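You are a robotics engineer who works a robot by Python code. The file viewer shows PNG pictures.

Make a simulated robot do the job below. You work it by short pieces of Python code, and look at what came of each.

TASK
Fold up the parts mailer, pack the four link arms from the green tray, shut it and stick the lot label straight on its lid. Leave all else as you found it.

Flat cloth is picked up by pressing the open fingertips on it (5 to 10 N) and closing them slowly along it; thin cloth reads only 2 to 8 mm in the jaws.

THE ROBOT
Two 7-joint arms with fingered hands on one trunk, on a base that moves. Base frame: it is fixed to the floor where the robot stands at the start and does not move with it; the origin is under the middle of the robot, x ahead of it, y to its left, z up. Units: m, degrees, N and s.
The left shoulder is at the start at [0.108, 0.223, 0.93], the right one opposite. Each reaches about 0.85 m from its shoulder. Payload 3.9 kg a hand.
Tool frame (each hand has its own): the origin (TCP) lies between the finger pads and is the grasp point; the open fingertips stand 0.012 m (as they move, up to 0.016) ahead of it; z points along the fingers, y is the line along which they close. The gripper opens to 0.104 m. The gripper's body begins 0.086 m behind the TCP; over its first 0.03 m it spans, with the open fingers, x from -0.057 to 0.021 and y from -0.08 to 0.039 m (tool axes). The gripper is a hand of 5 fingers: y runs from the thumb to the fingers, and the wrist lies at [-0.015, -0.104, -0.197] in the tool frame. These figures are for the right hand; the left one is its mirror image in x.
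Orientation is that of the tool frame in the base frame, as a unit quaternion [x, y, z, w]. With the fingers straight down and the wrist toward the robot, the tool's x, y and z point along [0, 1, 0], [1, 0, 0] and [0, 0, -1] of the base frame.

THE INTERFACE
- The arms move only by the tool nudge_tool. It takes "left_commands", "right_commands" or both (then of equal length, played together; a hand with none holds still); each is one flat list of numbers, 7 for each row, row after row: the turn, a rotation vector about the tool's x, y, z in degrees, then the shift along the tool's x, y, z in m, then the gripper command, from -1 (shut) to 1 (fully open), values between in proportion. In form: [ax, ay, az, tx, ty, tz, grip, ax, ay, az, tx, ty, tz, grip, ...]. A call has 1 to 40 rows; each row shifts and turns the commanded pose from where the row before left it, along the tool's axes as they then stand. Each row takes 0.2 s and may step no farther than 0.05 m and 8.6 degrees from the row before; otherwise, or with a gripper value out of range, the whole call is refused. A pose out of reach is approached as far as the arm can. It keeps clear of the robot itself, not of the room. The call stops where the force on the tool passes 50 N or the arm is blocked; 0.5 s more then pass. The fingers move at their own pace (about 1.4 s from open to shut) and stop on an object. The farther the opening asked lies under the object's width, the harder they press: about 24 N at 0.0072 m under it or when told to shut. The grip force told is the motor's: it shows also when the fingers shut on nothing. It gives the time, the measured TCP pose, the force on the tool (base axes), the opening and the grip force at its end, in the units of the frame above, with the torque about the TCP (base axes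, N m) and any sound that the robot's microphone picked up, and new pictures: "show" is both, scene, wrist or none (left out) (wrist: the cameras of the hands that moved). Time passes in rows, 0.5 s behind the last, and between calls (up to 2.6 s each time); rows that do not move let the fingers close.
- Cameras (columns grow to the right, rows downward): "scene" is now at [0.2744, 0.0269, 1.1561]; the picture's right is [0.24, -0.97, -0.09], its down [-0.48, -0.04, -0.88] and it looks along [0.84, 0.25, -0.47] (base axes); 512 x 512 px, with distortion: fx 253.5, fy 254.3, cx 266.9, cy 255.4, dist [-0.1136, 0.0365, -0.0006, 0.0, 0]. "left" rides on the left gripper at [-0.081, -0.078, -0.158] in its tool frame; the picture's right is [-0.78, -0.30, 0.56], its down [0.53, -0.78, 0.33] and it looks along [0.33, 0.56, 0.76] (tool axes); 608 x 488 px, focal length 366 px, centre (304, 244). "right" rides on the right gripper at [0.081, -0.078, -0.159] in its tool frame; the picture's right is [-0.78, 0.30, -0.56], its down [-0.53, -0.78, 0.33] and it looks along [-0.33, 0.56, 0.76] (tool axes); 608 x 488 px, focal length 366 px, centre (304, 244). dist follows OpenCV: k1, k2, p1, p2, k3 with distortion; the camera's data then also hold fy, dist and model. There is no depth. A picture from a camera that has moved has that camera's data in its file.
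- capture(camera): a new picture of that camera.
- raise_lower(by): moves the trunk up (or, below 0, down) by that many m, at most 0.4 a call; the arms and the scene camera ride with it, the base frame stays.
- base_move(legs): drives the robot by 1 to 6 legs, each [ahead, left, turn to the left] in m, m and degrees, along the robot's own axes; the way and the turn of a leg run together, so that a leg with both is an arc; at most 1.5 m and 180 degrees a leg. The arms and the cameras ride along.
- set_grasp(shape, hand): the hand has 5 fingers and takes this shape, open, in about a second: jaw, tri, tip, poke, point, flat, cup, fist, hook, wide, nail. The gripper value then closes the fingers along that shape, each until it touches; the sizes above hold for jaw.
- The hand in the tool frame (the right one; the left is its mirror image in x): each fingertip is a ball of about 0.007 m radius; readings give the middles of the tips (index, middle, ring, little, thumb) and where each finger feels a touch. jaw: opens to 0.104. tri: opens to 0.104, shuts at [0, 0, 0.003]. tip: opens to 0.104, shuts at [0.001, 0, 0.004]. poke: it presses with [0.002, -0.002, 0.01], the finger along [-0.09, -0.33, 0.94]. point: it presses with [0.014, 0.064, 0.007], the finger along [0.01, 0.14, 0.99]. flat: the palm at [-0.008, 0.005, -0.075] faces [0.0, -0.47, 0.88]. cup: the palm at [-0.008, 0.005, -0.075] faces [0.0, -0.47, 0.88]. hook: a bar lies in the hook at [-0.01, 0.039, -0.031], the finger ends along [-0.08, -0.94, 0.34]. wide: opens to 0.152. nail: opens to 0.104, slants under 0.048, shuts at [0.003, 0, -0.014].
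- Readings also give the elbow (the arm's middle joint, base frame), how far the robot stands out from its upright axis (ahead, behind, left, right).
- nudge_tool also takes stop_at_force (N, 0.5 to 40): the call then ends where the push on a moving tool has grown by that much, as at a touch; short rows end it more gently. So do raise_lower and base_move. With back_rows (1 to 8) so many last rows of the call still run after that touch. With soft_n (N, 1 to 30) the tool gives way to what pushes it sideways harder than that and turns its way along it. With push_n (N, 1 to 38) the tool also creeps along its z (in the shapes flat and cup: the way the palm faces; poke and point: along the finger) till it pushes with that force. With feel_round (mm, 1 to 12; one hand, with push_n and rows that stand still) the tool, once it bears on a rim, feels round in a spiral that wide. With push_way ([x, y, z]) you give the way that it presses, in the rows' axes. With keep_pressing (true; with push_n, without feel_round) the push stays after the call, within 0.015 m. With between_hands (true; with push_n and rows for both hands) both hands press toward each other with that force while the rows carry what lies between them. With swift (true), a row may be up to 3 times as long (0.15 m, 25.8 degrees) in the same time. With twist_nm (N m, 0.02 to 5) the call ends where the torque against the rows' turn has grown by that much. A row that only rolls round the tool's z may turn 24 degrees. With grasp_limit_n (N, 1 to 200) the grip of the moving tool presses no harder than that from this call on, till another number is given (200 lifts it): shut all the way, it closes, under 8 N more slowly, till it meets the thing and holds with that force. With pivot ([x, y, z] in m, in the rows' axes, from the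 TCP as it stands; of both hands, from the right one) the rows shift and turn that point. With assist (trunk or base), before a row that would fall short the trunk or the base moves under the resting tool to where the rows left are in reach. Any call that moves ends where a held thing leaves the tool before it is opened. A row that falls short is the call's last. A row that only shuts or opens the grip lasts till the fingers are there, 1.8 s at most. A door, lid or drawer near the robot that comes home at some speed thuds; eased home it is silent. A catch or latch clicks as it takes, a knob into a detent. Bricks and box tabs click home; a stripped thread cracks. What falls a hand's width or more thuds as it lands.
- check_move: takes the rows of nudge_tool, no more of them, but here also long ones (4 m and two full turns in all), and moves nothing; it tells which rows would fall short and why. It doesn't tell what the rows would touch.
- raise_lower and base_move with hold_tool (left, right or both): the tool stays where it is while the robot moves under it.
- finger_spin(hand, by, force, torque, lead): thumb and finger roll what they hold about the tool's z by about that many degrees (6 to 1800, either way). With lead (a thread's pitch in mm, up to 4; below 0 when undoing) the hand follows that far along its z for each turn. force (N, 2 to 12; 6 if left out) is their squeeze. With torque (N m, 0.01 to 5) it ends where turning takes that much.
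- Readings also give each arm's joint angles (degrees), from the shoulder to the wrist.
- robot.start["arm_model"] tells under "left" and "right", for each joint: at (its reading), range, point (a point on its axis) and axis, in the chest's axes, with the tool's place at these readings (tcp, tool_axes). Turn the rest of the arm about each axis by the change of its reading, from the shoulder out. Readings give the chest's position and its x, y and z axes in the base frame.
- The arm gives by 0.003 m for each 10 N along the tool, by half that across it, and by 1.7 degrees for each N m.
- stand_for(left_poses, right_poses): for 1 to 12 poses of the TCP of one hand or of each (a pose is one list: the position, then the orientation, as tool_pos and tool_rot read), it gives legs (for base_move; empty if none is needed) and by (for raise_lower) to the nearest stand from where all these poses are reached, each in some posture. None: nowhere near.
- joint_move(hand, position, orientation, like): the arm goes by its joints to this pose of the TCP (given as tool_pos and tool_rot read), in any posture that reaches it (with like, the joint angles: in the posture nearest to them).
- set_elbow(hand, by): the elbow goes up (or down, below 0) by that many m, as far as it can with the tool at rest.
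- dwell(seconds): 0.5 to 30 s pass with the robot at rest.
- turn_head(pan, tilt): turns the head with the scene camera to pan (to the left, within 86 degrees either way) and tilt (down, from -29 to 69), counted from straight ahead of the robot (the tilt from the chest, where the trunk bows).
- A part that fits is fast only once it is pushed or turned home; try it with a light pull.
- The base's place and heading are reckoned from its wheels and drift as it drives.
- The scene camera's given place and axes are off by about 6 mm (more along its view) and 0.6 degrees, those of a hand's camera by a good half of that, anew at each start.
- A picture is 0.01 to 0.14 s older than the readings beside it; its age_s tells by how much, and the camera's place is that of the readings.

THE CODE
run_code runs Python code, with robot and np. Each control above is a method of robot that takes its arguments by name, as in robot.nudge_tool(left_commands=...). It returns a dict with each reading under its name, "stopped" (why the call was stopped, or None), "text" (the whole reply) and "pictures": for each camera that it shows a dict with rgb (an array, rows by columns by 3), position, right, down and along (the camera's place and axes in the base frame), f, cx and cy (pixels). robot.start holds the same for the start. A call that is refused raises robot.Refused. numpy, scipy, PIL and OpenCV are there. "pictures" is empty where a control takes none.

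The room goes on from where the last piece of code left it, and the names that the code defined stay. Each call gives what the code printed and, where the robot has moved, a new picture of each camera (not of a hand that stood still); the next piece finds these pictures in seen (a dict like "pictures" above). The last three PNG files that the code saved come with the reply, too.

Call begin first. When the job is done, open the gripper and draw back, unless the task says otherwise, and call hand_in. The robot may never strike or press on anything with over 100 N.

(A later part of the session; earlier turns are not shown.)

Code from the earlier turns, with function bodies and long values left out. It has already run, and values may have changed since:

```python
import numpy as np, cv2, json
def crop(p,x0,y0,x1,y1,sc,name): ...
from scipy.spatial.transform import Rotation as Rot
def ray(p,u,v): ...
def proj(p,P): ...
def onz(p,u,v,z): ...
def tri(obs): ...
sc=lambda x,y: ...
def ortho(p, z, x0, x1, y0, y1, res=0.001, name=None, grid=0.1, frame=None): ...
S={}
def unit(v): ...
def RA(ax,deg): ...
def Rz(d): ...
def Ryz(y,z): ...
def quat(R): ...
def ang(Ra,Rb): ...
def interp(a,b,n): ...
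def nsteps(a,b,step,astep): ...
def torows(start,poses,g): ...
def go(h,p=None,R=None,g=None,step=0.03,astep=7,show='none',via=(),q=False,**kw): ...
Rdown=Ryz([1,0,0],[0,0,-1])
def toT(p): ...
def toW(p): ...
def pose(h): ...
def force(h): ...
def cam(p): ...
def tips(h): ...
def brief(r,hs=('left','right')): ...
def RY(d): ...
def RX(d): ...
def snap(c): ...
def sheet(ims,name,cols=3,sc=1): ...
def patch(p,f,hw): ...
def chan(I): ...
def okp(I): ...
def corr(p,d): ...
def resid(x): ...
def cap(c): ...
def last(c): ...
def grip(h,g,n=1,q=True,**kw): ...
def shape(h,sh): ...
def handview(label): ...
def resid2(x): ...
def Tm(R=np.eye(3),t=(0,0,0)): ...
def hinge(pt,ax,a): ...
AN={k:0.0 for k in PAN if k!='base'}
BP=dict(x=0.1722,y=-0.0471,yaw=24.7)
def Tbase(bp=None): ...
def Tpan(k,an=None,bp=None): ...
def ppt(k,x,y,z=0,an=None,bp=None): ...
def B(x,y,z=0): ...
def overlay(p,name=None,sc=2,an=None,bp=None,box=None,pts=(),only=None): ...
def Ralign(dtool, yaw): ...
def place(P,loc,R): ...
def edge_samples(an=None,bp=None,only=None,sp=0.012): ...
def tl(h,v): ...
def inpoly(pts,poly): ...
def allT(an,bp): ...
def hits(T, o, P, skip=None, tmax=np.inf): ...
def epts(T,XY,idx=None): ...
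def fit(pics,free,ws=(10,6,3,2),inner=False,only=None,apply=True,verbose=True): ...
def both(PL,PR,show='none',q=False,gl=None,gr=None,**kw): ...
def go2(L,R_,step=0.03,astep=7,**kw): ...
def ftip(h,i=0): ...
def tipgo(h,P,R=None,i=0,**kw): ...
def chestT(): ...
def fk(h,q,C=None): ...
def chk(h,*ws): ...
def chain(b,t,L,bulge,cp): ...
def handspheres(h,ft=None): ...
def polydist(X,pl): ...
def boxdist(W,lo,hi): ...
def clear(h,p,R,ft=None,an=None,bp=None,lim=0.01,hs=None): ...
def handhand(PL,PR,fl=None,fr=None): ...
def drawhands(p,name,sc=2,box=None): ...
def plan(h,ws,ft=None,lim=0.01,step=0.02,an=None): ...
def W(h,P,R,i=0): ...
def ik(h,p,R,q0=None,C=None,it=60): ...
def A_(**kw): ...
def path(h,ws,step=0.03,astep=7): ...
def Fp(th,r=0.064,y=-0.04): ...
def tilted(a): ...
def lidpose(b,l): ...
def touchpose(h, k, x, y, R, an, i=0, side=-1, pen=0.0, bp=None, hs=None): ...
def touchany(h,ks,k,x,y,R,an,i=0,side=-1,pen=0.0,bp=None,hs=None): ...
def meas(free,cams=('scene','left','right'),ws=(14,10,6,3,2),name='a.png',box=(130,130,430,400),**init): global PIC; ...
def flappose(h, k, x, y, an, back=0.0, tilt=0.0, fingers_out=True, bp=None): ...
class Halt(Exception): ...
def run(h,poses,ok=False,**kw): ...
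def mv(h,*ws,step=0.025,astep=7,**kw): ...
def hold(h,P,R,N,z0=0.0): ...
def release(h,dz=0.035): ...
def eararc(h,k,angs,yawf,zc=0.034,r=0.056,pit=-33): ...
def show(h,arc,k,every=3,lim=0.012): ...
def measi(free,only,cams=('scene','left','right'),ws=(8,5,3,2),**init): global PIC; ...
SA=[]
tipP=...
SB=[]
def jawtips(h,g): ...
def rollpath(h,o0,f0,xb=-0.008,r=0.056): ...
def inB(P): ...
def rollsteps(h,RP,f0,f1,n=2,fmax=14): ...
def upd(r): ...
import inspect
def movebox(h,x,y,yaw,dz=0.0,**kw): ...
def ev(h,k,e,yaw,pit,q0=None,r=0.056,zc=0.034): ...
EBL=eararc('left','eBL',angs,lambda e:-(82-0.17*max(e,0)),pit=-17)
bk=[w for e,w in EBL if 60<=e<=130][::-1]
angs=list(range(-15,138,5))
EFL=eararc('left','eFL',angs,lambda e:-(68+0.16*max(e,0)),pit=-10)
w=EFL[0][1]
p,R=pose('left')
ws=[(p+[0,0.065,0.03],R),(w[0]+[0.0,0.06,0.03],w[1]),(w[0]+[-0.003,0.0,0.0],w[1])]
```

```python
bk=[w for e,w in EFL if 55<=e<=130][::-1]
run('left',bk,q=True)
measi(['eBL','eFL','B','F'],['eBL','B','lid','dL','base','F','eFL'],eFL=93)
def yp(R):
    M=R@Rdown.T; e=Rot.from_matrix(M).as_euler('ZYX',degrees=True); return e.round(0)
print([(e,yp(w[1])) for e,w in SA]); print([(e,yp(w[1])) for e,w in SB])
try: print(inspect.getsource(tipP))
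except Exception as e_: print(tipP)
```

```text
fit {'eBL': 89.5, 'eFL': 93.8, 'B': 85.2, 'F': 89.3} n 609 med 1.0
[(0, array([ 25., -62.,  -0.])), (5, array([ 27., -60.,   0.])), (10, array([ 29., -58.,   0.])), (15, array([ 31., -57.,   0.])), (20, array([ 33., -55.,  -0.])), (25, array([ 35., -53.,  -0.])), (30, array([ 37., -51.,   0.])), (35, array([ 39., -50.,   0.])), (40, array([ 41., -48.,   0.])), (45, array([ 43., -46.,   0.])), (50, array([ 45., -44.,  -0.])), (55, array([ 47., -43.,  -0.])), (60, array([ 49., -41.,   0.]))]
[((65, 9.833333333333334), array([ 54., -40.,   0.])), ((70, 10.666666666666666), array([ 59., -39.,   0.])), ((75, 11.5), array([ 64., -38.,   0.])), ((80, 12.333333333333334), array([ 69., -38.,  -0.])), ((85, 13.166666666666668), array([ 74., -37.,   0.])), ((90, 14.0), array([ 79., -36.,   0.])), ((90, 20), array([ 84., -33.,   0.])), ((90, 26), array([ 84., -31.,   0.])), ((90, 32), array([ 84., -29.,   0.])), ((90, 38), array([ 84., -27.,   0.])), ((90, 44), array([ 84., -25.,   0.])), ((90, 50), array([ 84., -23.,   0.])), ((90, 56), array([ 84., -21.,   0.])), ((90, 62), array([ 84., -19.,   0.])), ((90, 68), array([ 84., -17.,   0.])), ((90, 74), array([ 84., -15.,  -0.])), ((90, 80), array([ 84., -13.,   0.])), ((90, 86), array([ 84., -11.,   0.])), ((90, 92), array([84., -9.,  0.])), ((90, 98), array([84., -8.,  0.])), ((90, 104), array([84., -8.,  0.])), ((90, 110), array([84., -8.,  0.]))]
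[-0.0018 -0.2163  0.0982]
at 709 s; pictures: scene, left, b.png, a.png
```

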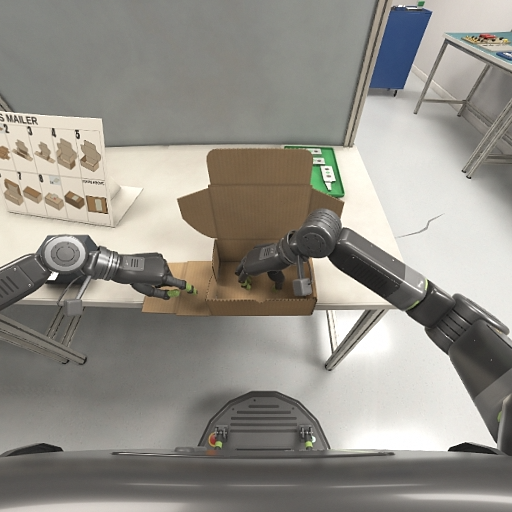

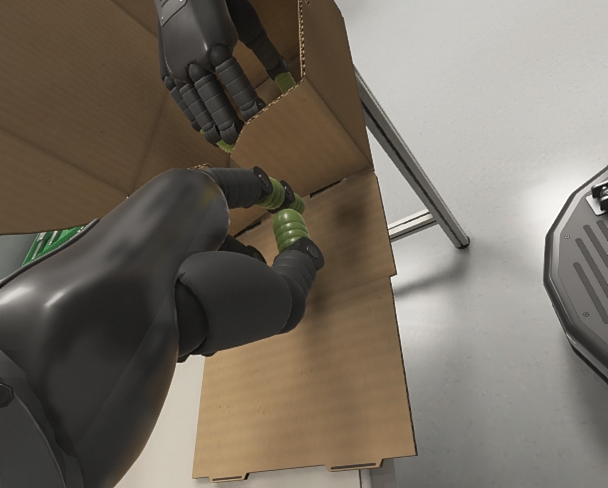

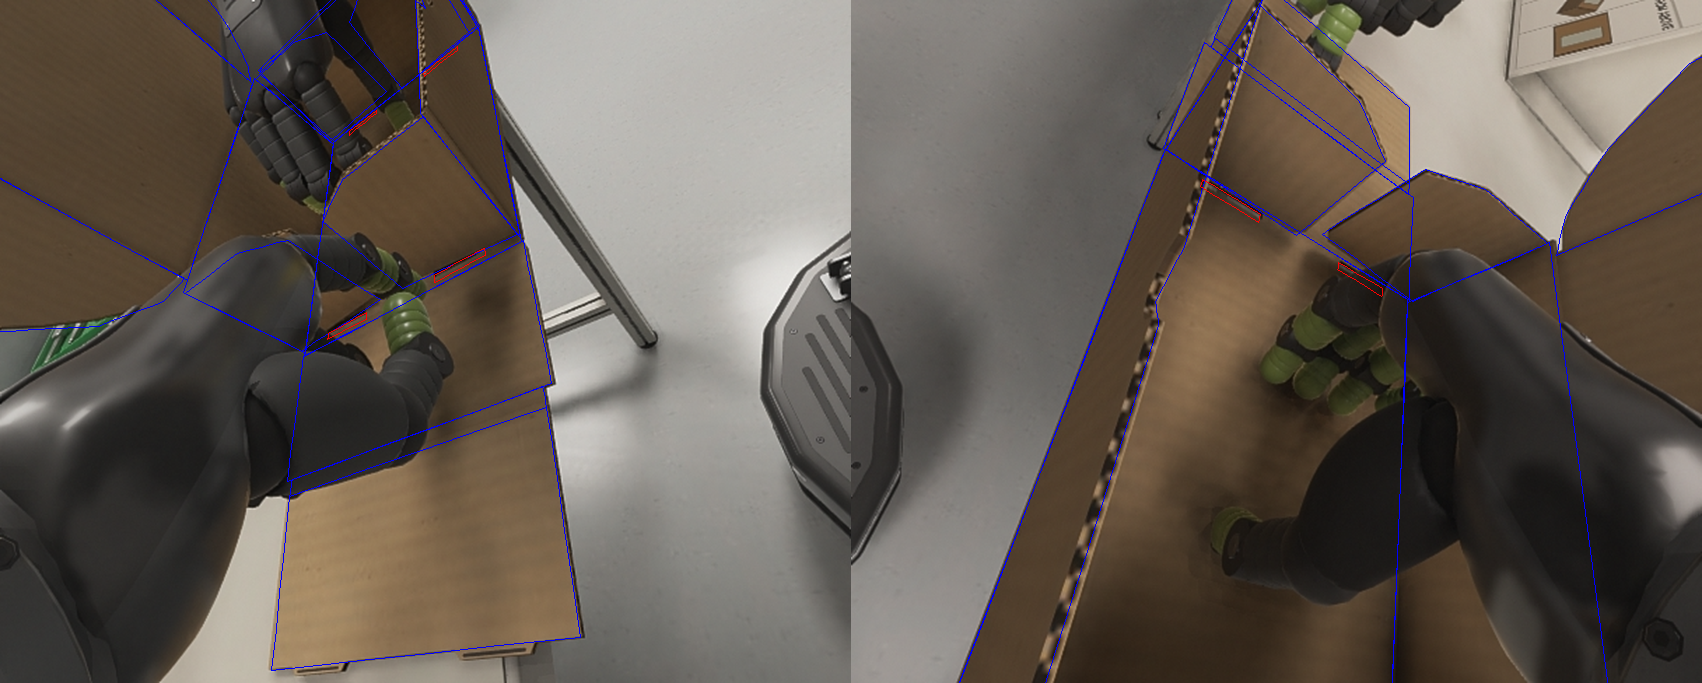

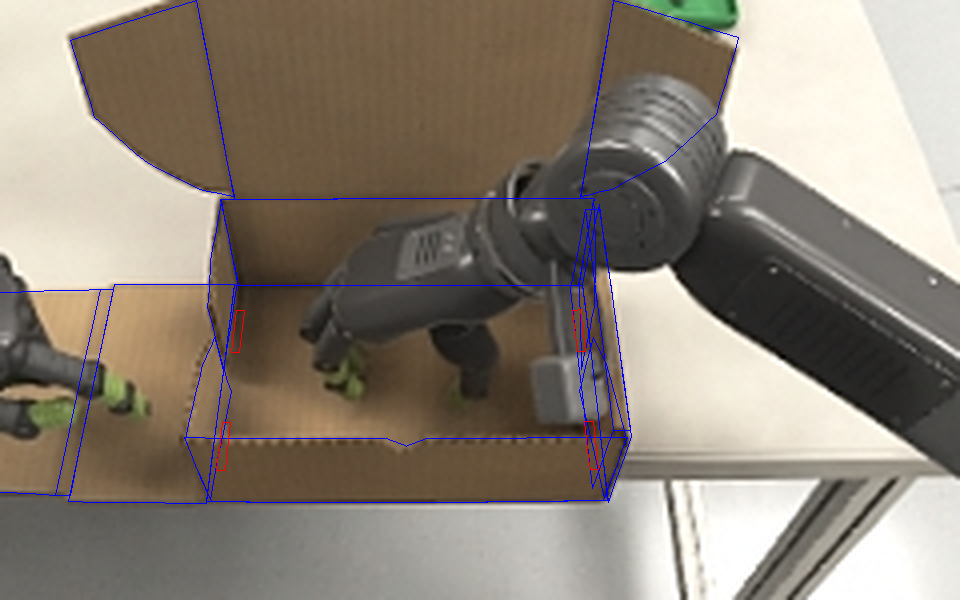

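```python
AN['F']=87.5;AN['B']=84.5
h='left'; hs=handspheres(h); SAL=[]
for o in range(0,61,5):
    an=A_(oL=o,sL=o/12,iL=o/12); xb=np.interp(o,[0,15,60],[-0.061,-0.054,-0.05])
    R=Rz(BP['yaw']-(28+0.4*o))@RY(-62+0.35*o)@Rdown
    SAL.append((o,W(h,ppt('iL',xb,0.232,-0.0105,an),R),an))
SBL=[]
for o,f,yw,pit in [(65,9.8,57,-40),(70,10.7,61,-39),(75,11.5,66,-38),(80,12.3,70,-38),(85,13.2,75,-37),(90,14,80,-36)]+[(90,f,84,max(-33,-33+(f-20)/3) if f<95 else -8) for f in range(20,111,6)]:
    an=A_(oL=o,sL=f/2,iL=f/2); R=Rz(BP['yaw']-yw)@RY(pit)@Rdown
    xb=np.interp(o+f,[70,110],[-0.048,-0.015]); yb=np.interp(o+f,[70,110,200],[0.233,0.238,0.245])
    SBL.append(((o,f),touchany(h,['oL','sL','iL'],'iL',xb,yb,R,an,hs=hs),an))
q=None
for j,(e,w,an) in enumerate(SAL+SBL):
    q,er,a,_=ik(h,*w,q)
    if j%2==0: print(e,w[0].round(3),q.round().astype(int),round(er,3),clear(h,*w,an=an,lim=0.02,hs=hs),handhand(w,pose('right')))
p,R=pose(h); w=SAL[0][1]
ws=[(p+[-0.04,0.02,0.04],R),(w[0]+[-0.04,0,0.07],Rz(-45)@RY(-40)@Rdown),(w[0]+[-0.04,0,0.0],w[1]),(w[0]+[-0.035,0,-0.012],w[1]),(w[0]+[0,0,-0.012],w[1])]
plan(h,ws,lim=0.02)
```

```text
0 [-0.035  0.113 -0.062] [ -32   24    5   95  161  -46 -141] 0.0 {'sL': ('ind3', 20), 'iL': ('ind2', -8), 'table': ('ind3', 8)} ('ind3', 'ind2', 182)
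10 [-0.031  0.116 -0.039] [ -34   31    5  101  161  -41 -135] 0.0 {'sL': ('ind3', 20), 'iL': ('ind2', -9), 'table': ('ind3', 10)} ('ind3', 'ind1', 176)
20 [-0.029  0.116 -0.016] [ -35   38    4  106  160  -36 -130] 0.0 {'sL': ('ind3', 20), 'iL': ('ind2', -9)} ('ind3', 'ind1', 169)
30 [-0.028  0.112  0.006] [ -37   46    5  111  160  -32 -125] 0.0 {'sL': ('ind3', 20), 'iL': ('ind2', -6)} ('ind3', 'ind1', 161)
40 [-0.026  0.104  0.027] [ -37   54    5  116  161  -28 -120] 0.0 {'sL': ('ind3', 20), 'iL': ('ind2', -3)} ('ind3', 'ind1', 152)
50 [-0.024  0.093  0.046] [ -37   62    5  119  161  -24 -115] 0.0 {'sL': ('ind3', 20), 'iL': ('ind2', 0)} ('ind3', 'ind1', 142)
60 [-0.022  0.08   0.062] [ -35   70    2  122  161  -21 -111] 0.0 {'sL': ('ind3', 20), 'iL': ('ind3', 1)} ('ind3', 'ind1', 130)
(70, 10.7) [-0.004  0.064  0.076] [ -10   76  -18  118  158  -27 -102] 0.0 {'iL': ('ind3', 0)} ('ind3', 'ind1', 115)
(80, 12.3) [0.013 0.045 0.084] [ 13  72 -34 112 145 -37 -89] 0.0 {'iL': ('ind3', 0)} ('ind3', 'palm', 96)
(90, 14) [0.032 0.025 0.089] [ 28  64 -41 105 136 -50 -81] 0.0 {'iL': ('ind3', 0)} ('ind3', 'palm', 75)
(90, 26) [0.04  0.019 0.094] [ 36  61 -45 103 129 -55 -74] 0.0 {'iL': ('ind3', 0)} ('ind3', 'palm', 68)
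(90, 38) [0.04  0.013 0.097] [ 40  61 -48 105 124 -54 -67] 0.0 {'iL': ('ind3', 0)} ('ind3', 'palm', 60)
(90, 50) [0.04  0.007 0.097] [ 44  60 -51 107 118 -54 -61] 0.0 {'iL': ('ind3', 0)} ('ind3', 'palm', 51)
(90, 62) [0.04  0.001 0.096] [ 47  59 -53 108 113 -55 -55] 0.0 {'iL': ('ind3', 0)} ('ind3', 'palm', 42)
(90, 74) [ 0.04  -0.004  0.094] [ 50  58 -56 109 107 -57 -49] 0.0 {'iL': ('ind3', 0)} ('ind3', 'palm', 34)
(90, 86) [ 0.04  -0.008  0.091] [ 53  56 -58 110 103 -59 -44] 0.0 {'sL': ('th2', 20), 'iL': ('ind3', 0)} ('ind3', 'palm', 27)
(90, 98) [ 0.04  -0.011  0.085] [ 55  55 -60 110  99 -60 -41] 0.0 {'oL': ('th2', 17), 'sL': ('th2', 14), 'iL': ('ind3', 0)} ('ind3', 'ind1', 22)
(90, 110) [ 0.04  -0.012  0.076] [ 54  55 -60 110  98 -59 -42] 0.0 {'eFL': ('th2', 13), 'oL': ('th2', 8), 'sL': ('th3', 6), 'iL': ('ind3', 0)} ('ind3', 'ind1', 17)
[-0.031  0.092  0.069] [ 32  80 -48 121 113 -48 -57] e0.000 {} ('ind3', 'ind1', 130)
[-0.075  0.113  0.008] [ 107  115 -147  127  164  -23 -117] e0.046 {} ('ind3', 'ind1', 172)
[-0.075  0.113 -0.062] [ 126  147 -147  115  148  -46 -108] e0.136 {'iL': ('ind3', 18)} ('ind3', 'ind1', 197)
[-0.07   0.113 -0.074] [ 127  147 -147  114  146  -47 -107] e0.144 {} ('ind3', 'ind2', 197)
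[-0.035  0.113 -0.074] [ 133  147 -147  113  141  -47 -101] e0.153 {'iL': ('ind2', 2), 'table': ('ind3', 8)} ('ind3', 'ind2', 185)
at 709 s; pictures: none, as the robot has not moved
```

```python
p,R=pose(h); w=SAL[0][1]
ws=[(p+[-0.04,0.02,0.04],R),(np.array([-0.075,0.125,0.02]),Rz(-62)@RY(-40)@Rdown),(w[0]+[-0.035,0.01,0.0],Rz(-50)@RY(-60)@Rdown),(w[0]+[-0.03,0,-0.014],w[1]),(w[0]+[0,0,-0.014],w[1])]
plan(h,ws,lim=0.02)
r=chk(h,*ws,*[x[1] for x in SAL],*[x[1] for x in SBL][:12]); print(r['text'])
```

```text
[-0.031  0.092  0.069] [ 32  80 -48 121 113 -48 -57] e0.000 {} ('ind3', 'ind1', 130)
[-0.075  0.125  0.02 ] [ -45   71    8  111  164  -43 -121] e0.000 {} ('ind3', 'ind1', 185)
[-0.07   0.123 -0.062] [ -28   43   -5   86  164  -62 -135] e0.000 {} ('ind3', 'ind1', 202)
[-0.065  0.113 -0.076] [ -35   23    5   93  164  -50 -145] e0.000 {} ('ind3', 'ind2', 196)
[-0.035  0.113 -0.076] [ -31   24    3   92  163  -48 -143] e0.000 {'iL': ('ind2', 3), 'table': ('ind3', 8)} ('ind3', 'ind2', 185)
every row is in reach
every row is in reach
left fingertips at the last pose, as now bent (base frame): [[0.625, -0.042, 0.98], [0.617, 0.046, 1.006], [0.631, 0.056, 1.01], [0.642, 0.061, 1.014], [0.607, -0.007, 0.993]]
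at 709 s; pictures: scene
```

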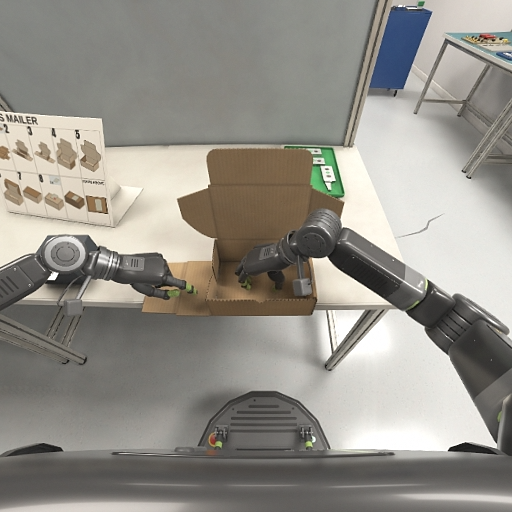

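```python
mv(h,*ws[:4],astep=6)
go(h,*ws[4],step=0.004,stop_at_force=3)
print(tips(h)[0],inB(tips(h)[0]))
p=cap('left'); overlay(p,'b.png',1.5)
```

```text
t=715 stop=None
  l p=[-0.0665  0.1136 -0.076 ] F=[-0.  -0.2 -0.8] w=0.0959 ff=0.1 q=[-32, 8, 20, 93, 139, -59, -127]
  | right_still pressing with: 18
  | right_touch: [[0.0093, 0.0338, 0.012], [-0.007, 0.034, 0.0111], -, -, [0.0037, -0.0379, 0.0107]]
   err mm [-1.8224  0.6599  0.1433] deg 0.1
t=717 stop=None
  l p=[-0.0341  0.1124 -0.077 ] F=[-0.   0.9  0. ] w=0.0959 ff=0.0 q=[-28, 10, 18, 91, 138, -56, -126]
  | right_still pressing with: 18
  | right_touch: [[0.0085, 0.034, 0.012], [-0.007, 0.034, 0.0116], -, -, [0.0027, -0.0384, 0.011]]
   err mm [ 0.6766 -0.547  -0.8567] deg 0.2
[-0.0138  0.0873 -0.0223] [[-0.0603  0.2316 -0.0253]]
at 717 s; pictures: scene, left, b.png
```

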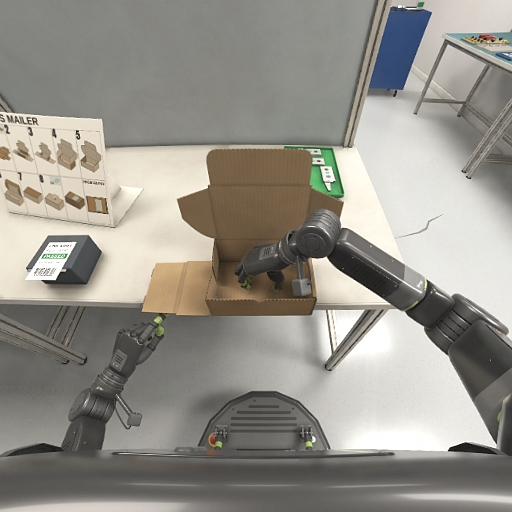

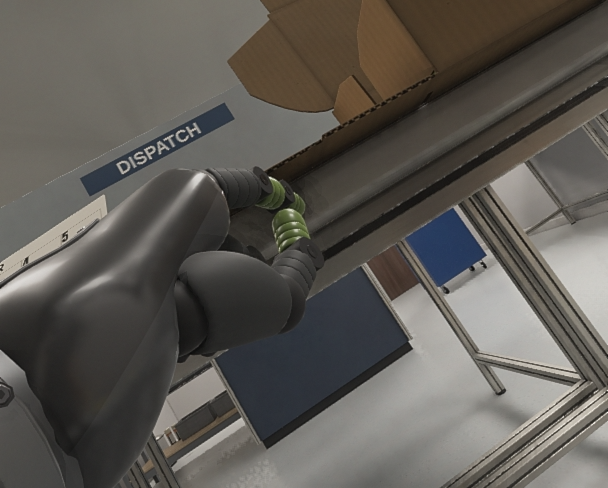

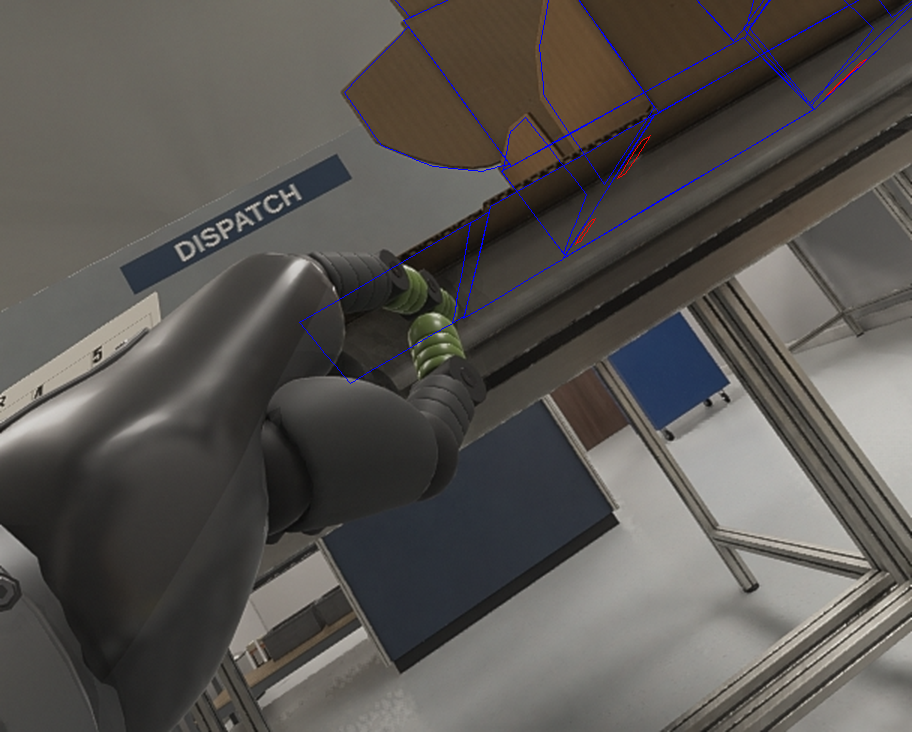

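```python
for i in range(0,len(SAL),4):
    ch=SAL[i:i+4]
    ps=[x[1] for x in ch]
    if i==0: ps=path(h,ps[:1],0.005)+ps[1:]
    run(h,ps,q=True)
    print(ch[-1][0],force('left').round(1),S.get('left_touch') if 'left_touch' in S['text'] else None,force('right').round(1))
AN['sL']=5;AN['iL']=5
measi(['oL','iL'],['oL','sL','iL'],oL=60)
```

```text
15 [ 0.4 -0.6 -1.1] [[-0.0162, 0.0625, -0.0258], None, None, None, None] [ 1.2  0.5 18.6]
35 [ 0.4  0.4 -1.2] [[-0.019, 0.0691, -0.003], None, None, None, None] [ 1.7 -0.1 18.6]
55 [ 0.3  0.5 -0.6] [[-0.0194, 0.0679, 0.0049], None, None, None, None] [ 1.6 -0.7 18.3]
60 [-0.4  0.6 -0.8] [[-0.0189, 0.0689, 0.0052], None, None, None, None] [ 2.2  0.3 18.8]
fit {'oL': 61.1, 'iL': 6.2} n 163 med 0.85
at 722 s; pictures: scene, left, b.png, a.png
```

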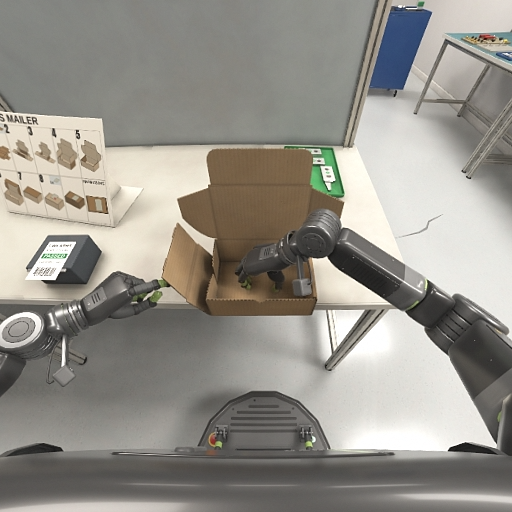

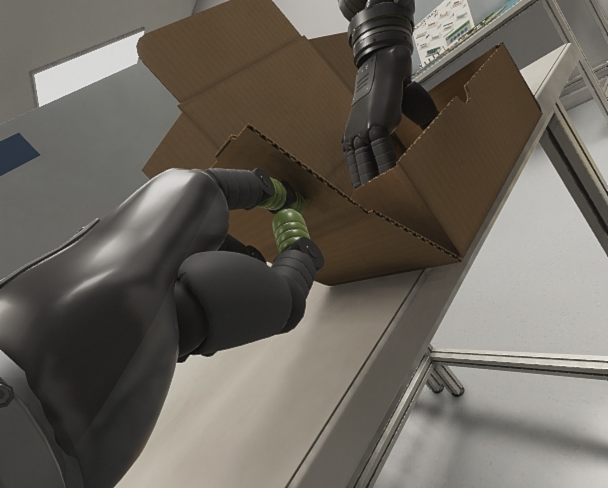

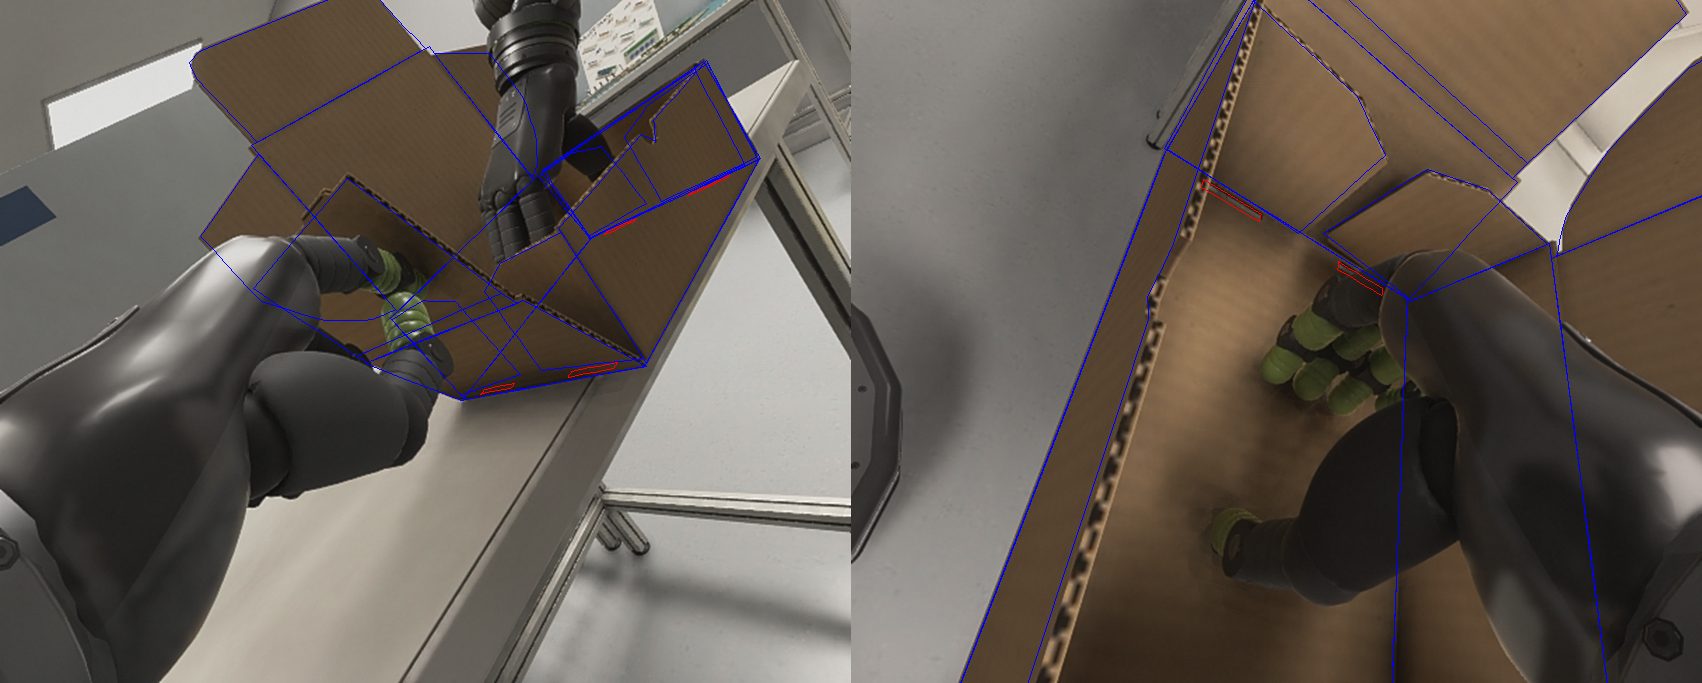

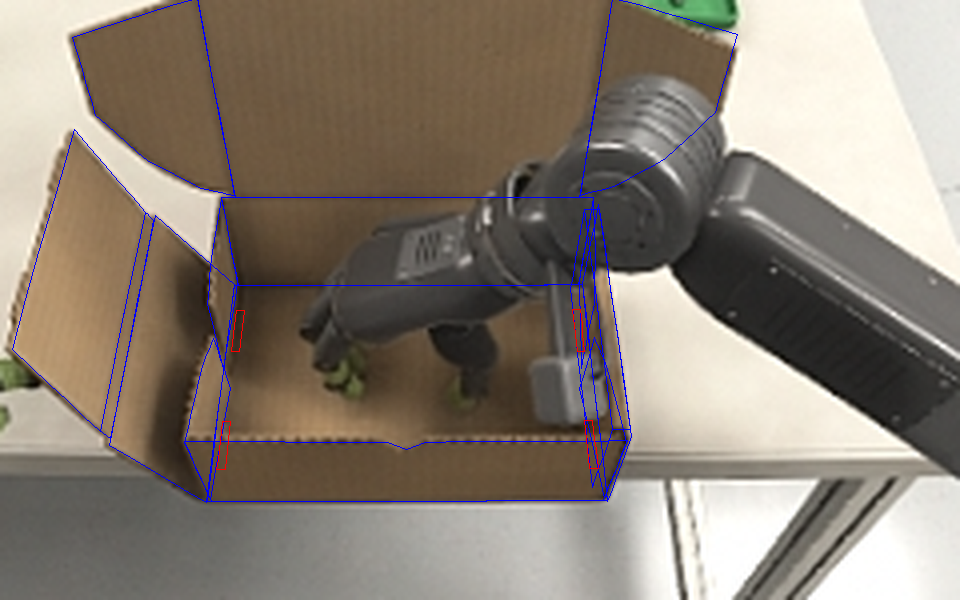

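```python
for f in (50,62,74,86,98,110,130,150):
    an=A_(oL=90,sL=f/2,iL=f/2)
    c=clear('right',*pose('right'),an=an,lim=0.04); print(f,c.get('iL'))
for yb,g,pit in [(-0.03,-0.4,0),(-0.045,-0.5,0),(-0.05,-0.6,0),(-0.05,-0.9,5),(-0.10,0.3,0),(-0.105,0.1,0),(-0.11,0.0,0),(-0.10,0.5,0)]:
    ft=jawtips('right',g); Rh=Rz(BP['yaw']+84)@RY(pit)@Rdown; hs_=handspheres('right',ft)
    m=min([clear('right',B(-0.008,yb,0.011),Rh,an=A_(oL=90,sL=f/2,iL=f/2),lim=0.1,hs=hs_).get('iL',('',99))[1] for f in range(60,160,10)])
    c=clear('right',B(-0.008,yb,0.011),Rh,lim=0.02,hs=hs_); c.pop('base');c.pop('table')
    print(yb,g,pit,m,c)
```

```text
50 None
62 ('palm', 28)
74 ('palm', 11)
86 ('palm', -5)
98 ('mid1', -10)
110 ('ring1', -10)
130 ('ind2', -9)
150 ('ind2', 14)
-0.03 -0.4 0 16 {}
-0.045 -0.5 0 32 {'eFR': ('th1', 14), 'sR': ('th1', 18), 'iR': ('th1', 12)}
-0.05 -0.6 0 38 {'eFR': ('th1', 10), 'oR': ('th1', 19), 'sR': ('th1', 14), 'iR': ('th1', 8)}
-0.05 -0.9 5 35 {'eFR': ('th1', 18), 'dR': ('wrist', 20), 'iR': ('th1', 16)}
-0.1 0.3 0 74 {'eFR': ('th1', 7), 'eBR': ('palm', 8), 'oR': ('th1', -3), 'sR': ('th1', -2), 'iR': ('palm', 5)}
-0.105 0.1 0 81 {'eFR': ('th1', 11), 'eBR': ('palm', 5), 'oR': ('th1', 1), 'sR': ('th1', 1), 'iR': ('palm', 2)}
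-0.11 0.0 0 88 {'eFR': ('palm', 13), 'eBR': ('palm', 3), 'oR': ('th1', 5), 'sR': ('palm', 0), 'iR': ('lit1', 0)}
-0.1 0.5 0 72 {'eFR': ('th1', 8), 'eBR': ('palm', 8), 'oR': ('th1', -2), 'sR': ('th1', -2), 'iR': ('palm', 5)}
at 722 s; pictures: none, as the robot has not moved
```

```python
seg=[x for x in SBL if x[0][1]<=56]
for i in range(0,len(seg),4):
    ch=seg[i:i+4]
    run(h,[x[1] for x in ch],q=True)
    print(ch[-1][0],force('left').round(1),S.get('left_touch') if 'left_touch' in S['text'] else None,force('right').round(1))
AN['oL']=90;AN['sL']=25;AN['iL']=30
measi(['oL','iL'],['oL','sL','iL'])
```

```text
(80, 12.3) [-0.5  0.8 -1.3] [[-0.0192, 0.0693, 0.005], None, None, None, None] [ 0.9 -0.3 17.6]
(90, 26) [-1.8  2.6  0.3] [[-0.0189, 0.066, 0.0068], None, None, None, None] [-0.4 -0.5 17.1]
(90, 50) [1.3 2.  1.2] [[-0.019, 0.0713, 0.0032], None, None, None, None] [ 0.6 -0.3 17.7]
(90, 56) [0.7 2.1 2.4] [[-0.0181, 0.0694, 0.005], None, None, None, None] [ 0.4 -0.2 18. ]
fit {'oL': 89.6, 'iL': 26.7} n 240 med 0.89
at 727 s; pictures: scene, left, b.png, a.png
```

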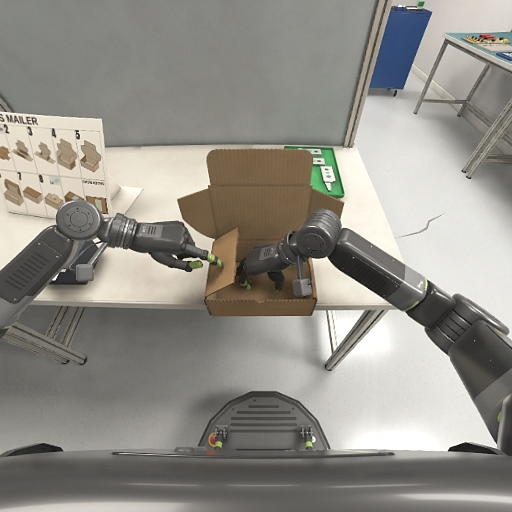

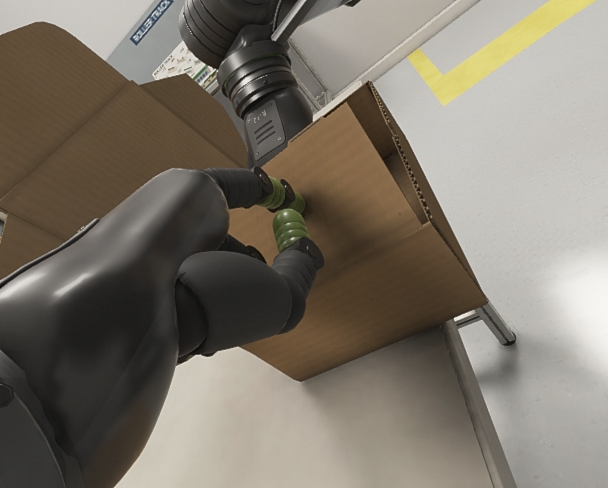

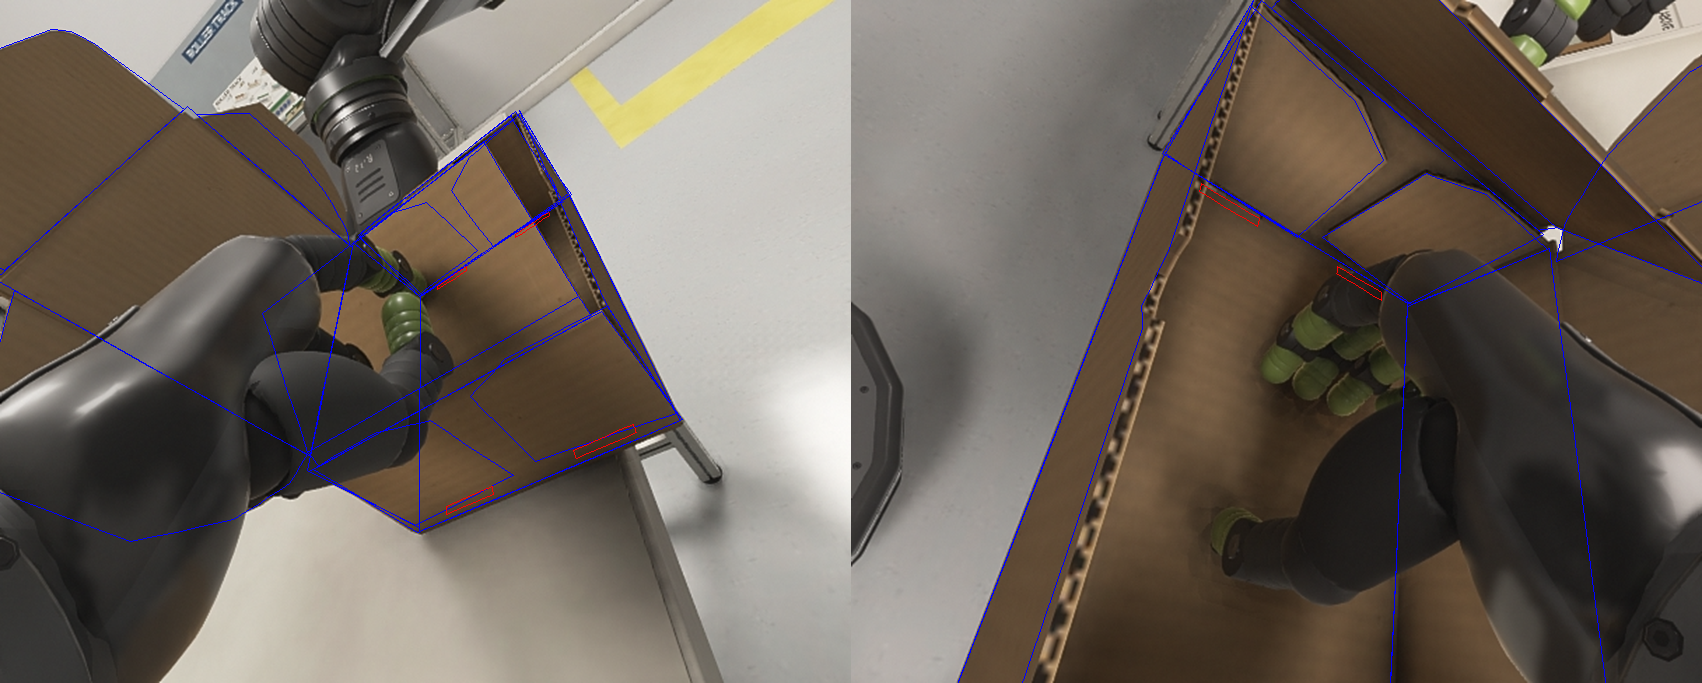

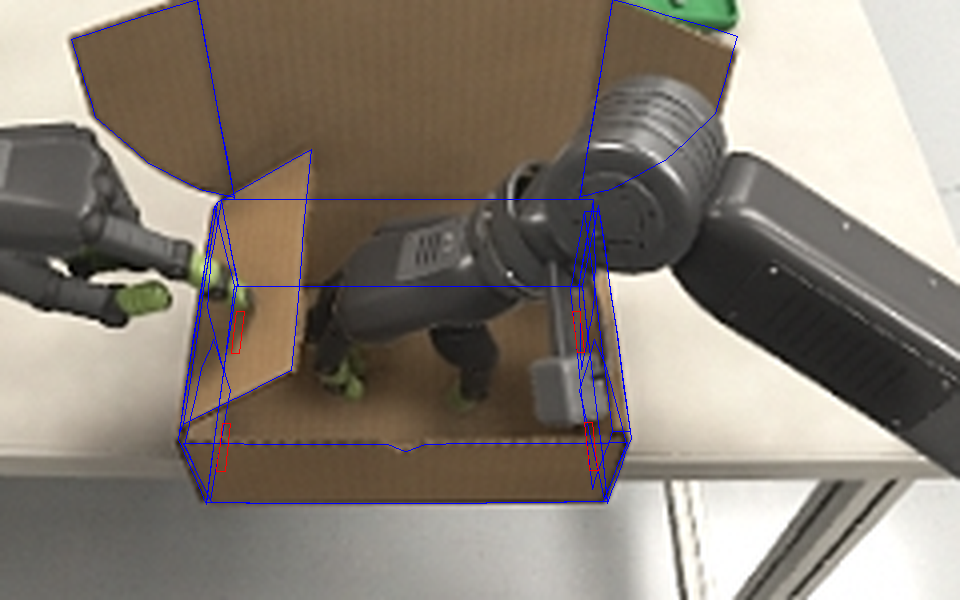

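```python
p,R=pose(h)
mv(h,(p+[0,0.04,0.015],R),(p+[0,0.085,0.015],Rz(-80)@RY(-26)@Rdown),step=0.012,q=True)
print(force(h), 'left_touch' in S['text'])
release('right',0.03)
grip('right',-0.45,3)
AN['sL']=11;AN['iL']=11
measi(['oL','iL','x','y','yaw'],None,oL=58)
```

```text
[-0.4336 -0.1094 -0.3   ] False
fit {'oL': 64.1, 'iL': 4.7, 'x': 0.05, 'y': -0.142, 'yaw': 1.0} n 1106 med 0.75
at 732 s; pictures: scene, right, left, b.png, a.png
```

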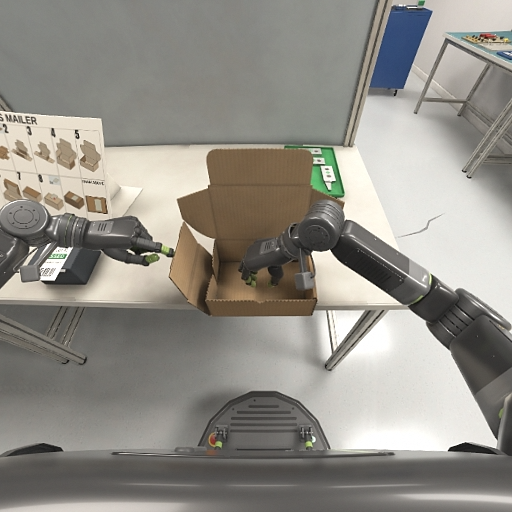

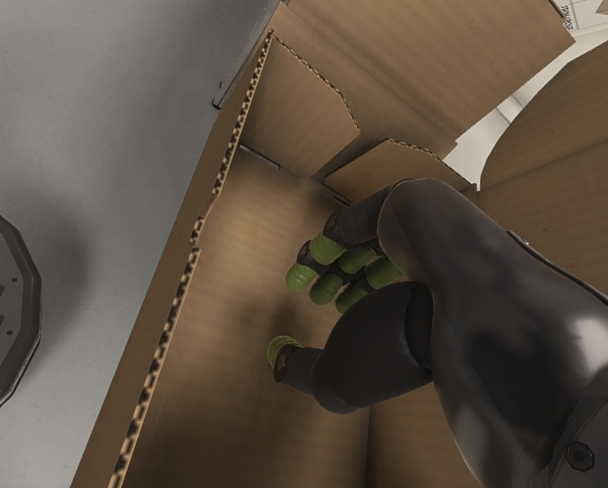

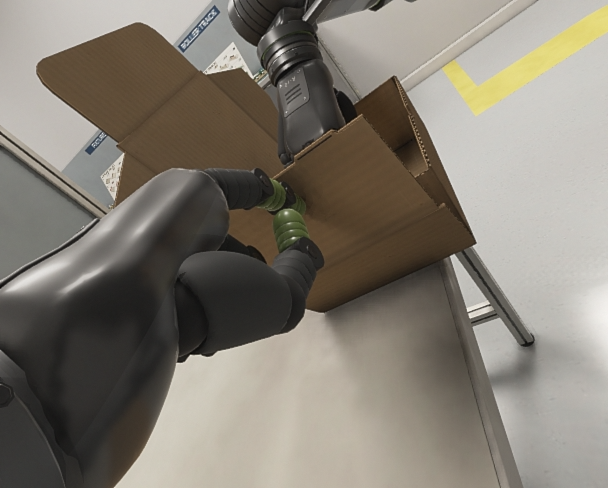

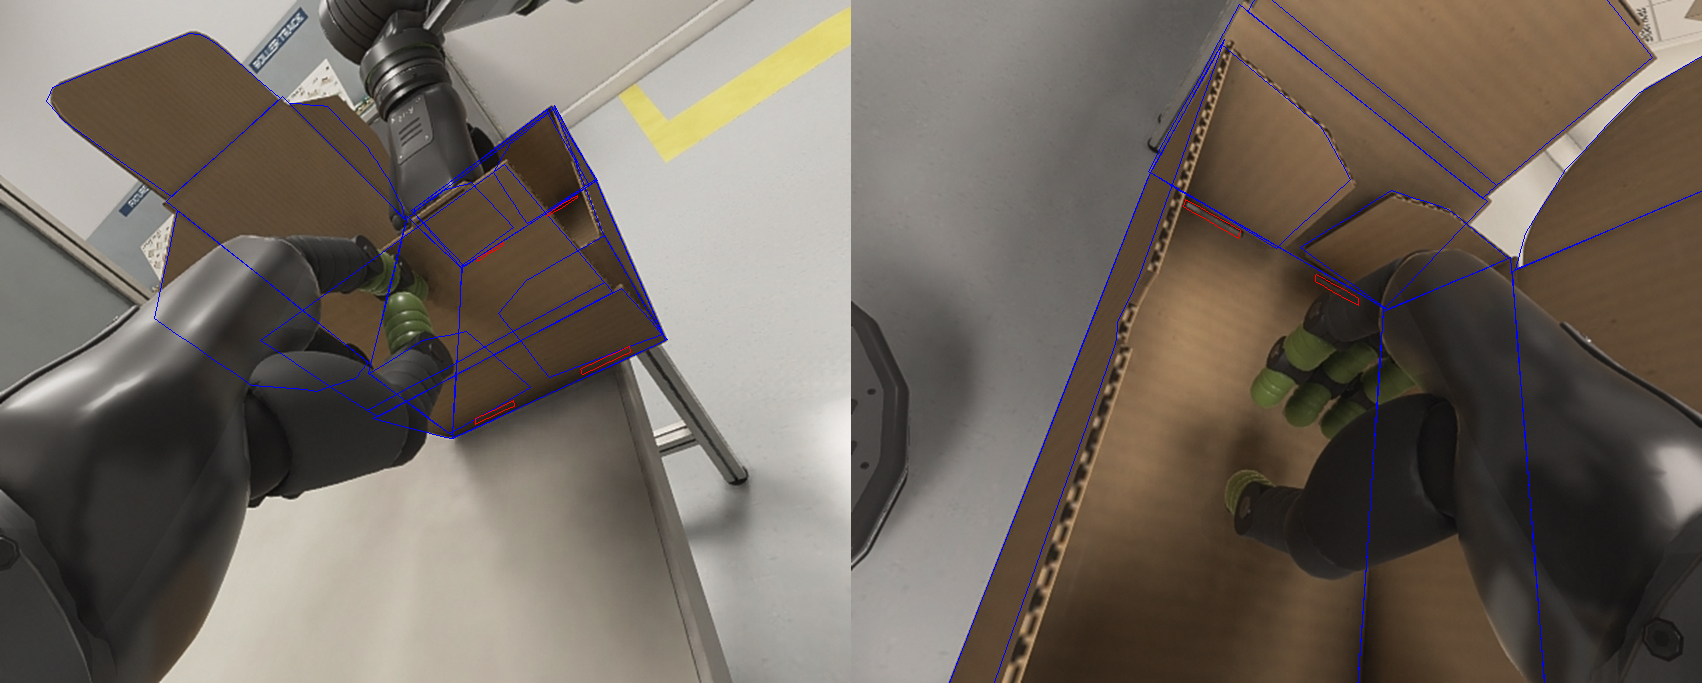

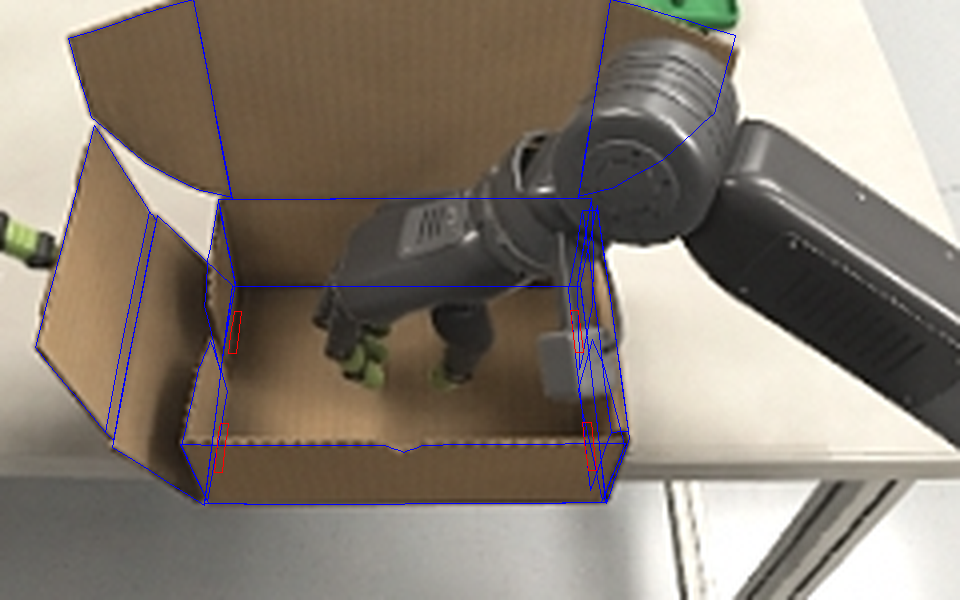

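```python
BP['y']=-0.1427
Rh=Rz(BP['yaw']+80)@Rdown
mv('right',(B(-0.008,-0.038,0.025),Rh),step=0.012,q=True)
hold('right',B(-0.008,-0.038,0),Rh,20)
hs=handspheres(h); SBL=[]
for o,f,yw,pit in [(66,16,82,-28),(72,18,82,-28),(78,20,83,-28),(84,22,84,-28)]+[(90,f,84,min(-8,max(-28,-33+(f-20)/3))) for f in range(26,105,6)]:
    an=A_(oL=o,sL=f/2,iL=f/2); R=Rz(BP['yaw']-yw)@RY(pit)@Rdown
    SBL.append(((o,f),touchany(h,['oL','sL','iL'],'iL',-0.005,0.245,R,an,hs=hs),an))
for j,(e,w,an) in enumerate(SBL):
    if j%4==0 or j==len(SBL)-1: print(e,w[0].round(3),clear(h,*w,an=an,lim=0.02,hs=hs),handhand(w,pose('right')),clear('right',*pose('right'),an=an,lim=0.04).get('iL'))
print(pose(h)[0])
```

```text
>> stopped in row 9 (right hand) the force on the tool changed by as much as was asked; the commanded pose now lies on the row's line, as far along as the tool got
t=737 stop=None
  r p=[ 0.0429 -0.1773  0.0143] F=[-2.   2.8 17.7] w=0.0259 ff=0.0 q=[43, 31, -55, 106, 68, -69, -24]
  | left_mean force: [-0.06, 0.01, -0.17]
  | right_mean force: [-0.35, -0.16, 15.4]
  | right_still pressing with: 20
  | right_touch: [[0.0097, 0.0199, 0.0104], [-0.0079, 0.017, 0.0113], -, -, [0.0043, -0.0166, 0.0104]]
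(66, 16) [0.046 0.079 0.094] {'iL': ('ind3', 0)} ('ind3', 'palm', 157) None
(90, 26) [0.049 0.018 0.103] {'iL': ('ind3', 0)} ('ind3', 'palm', 101) None
(90, 50) [0.049 0.004 0.1  ] {'iL': ('ind3', 0)} ('ind3', 'palm', 82) None
(90, 74) [ 0.049 -0.006  0.094] {'iL': ('ind3', 0)} ('ind3', 'palm', 66) ('palm', 37)
(90, 98) [ 0.049 -0.011  0.085] {'oL': ('th2', 16), 'sL': ('th2', 13), 'iL': ('ind3', 0)} ('ind3', 'ind1', 57) ('ind1', 24)
(90, 104) [ 0.049 -0.011  0.08 ] {'eFL': ('th2', 20), 'oL': ('th2', 11), 'sL': ('th2', 9), 'iL': ('ind3', 0)} ('ind3', 'ind1', 55) ('ind1', 23)
[0.0402 0.0859 0.1127]
at 737 s; pictures: scene, right
```

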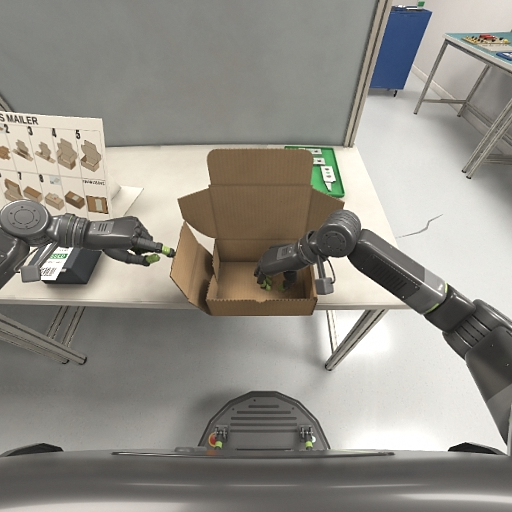

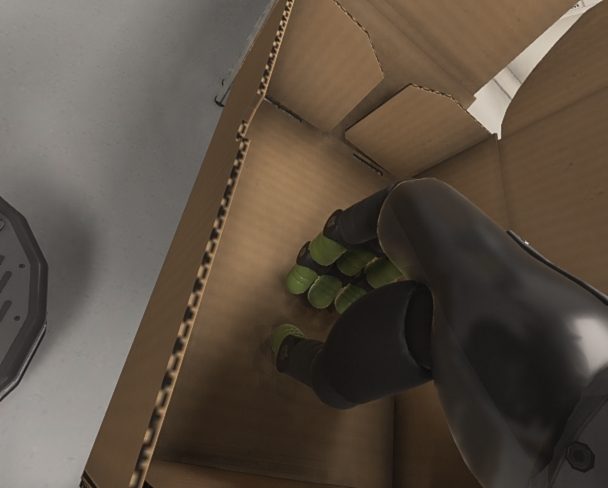

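```python
for i in range(0,len(SBL),4):
    ch=SBL[i:i+4]
    ps=[x[1] for x in ch]
    if i==0: ps=path(h,ps[:1],0.01)+ps[1:]
    run(h,ps,q=True)
    print(ch[-1][0],force('left').round(1),S.get('left_touch') if 'left_touch' in S['text'] else None,force('right').round(1))
    if np.linalg.norm(force('left'))>9: break
AN['oL']=90;AN['sL']=48;AN['iL']=52
measi(['oL','iL'],['oL','sL','iL'])
```

```text
(84, 22) [-0.7  0.1 -0.4] [[-0.0186, 0.0683, 0.0048], None, None, None, None] [ 0.1  4.  20.6]
(90, 44) [0.5 2.1 0.4] [[-0.0194, 0.0683, 0.0053], None, None, None, None] [-1.2  4.3 19.7]
(90, 68) [0.5 1.6 1.8] [[-0.0171, 0.0699, 0.0053], None, None, None, None] [-2.2  0.7 18.8]
(90, 92) [-0.2  0.   2.9] [[-0.0137, 0.0632, 0.0045], None, None, None, None] [-1.2  0.2 19. ]
(90, 104) [-1.1 -0.4  2.2] [[-0.0139, 0.0617, 0.0052], None, None, None, None] [-1.7  0.3 19. ]
fit {'oL': 89.0, 'iL': 49.9} n 216 med 1.01
at 744 s; pictures: scene, right, left, b.png, a.png
```

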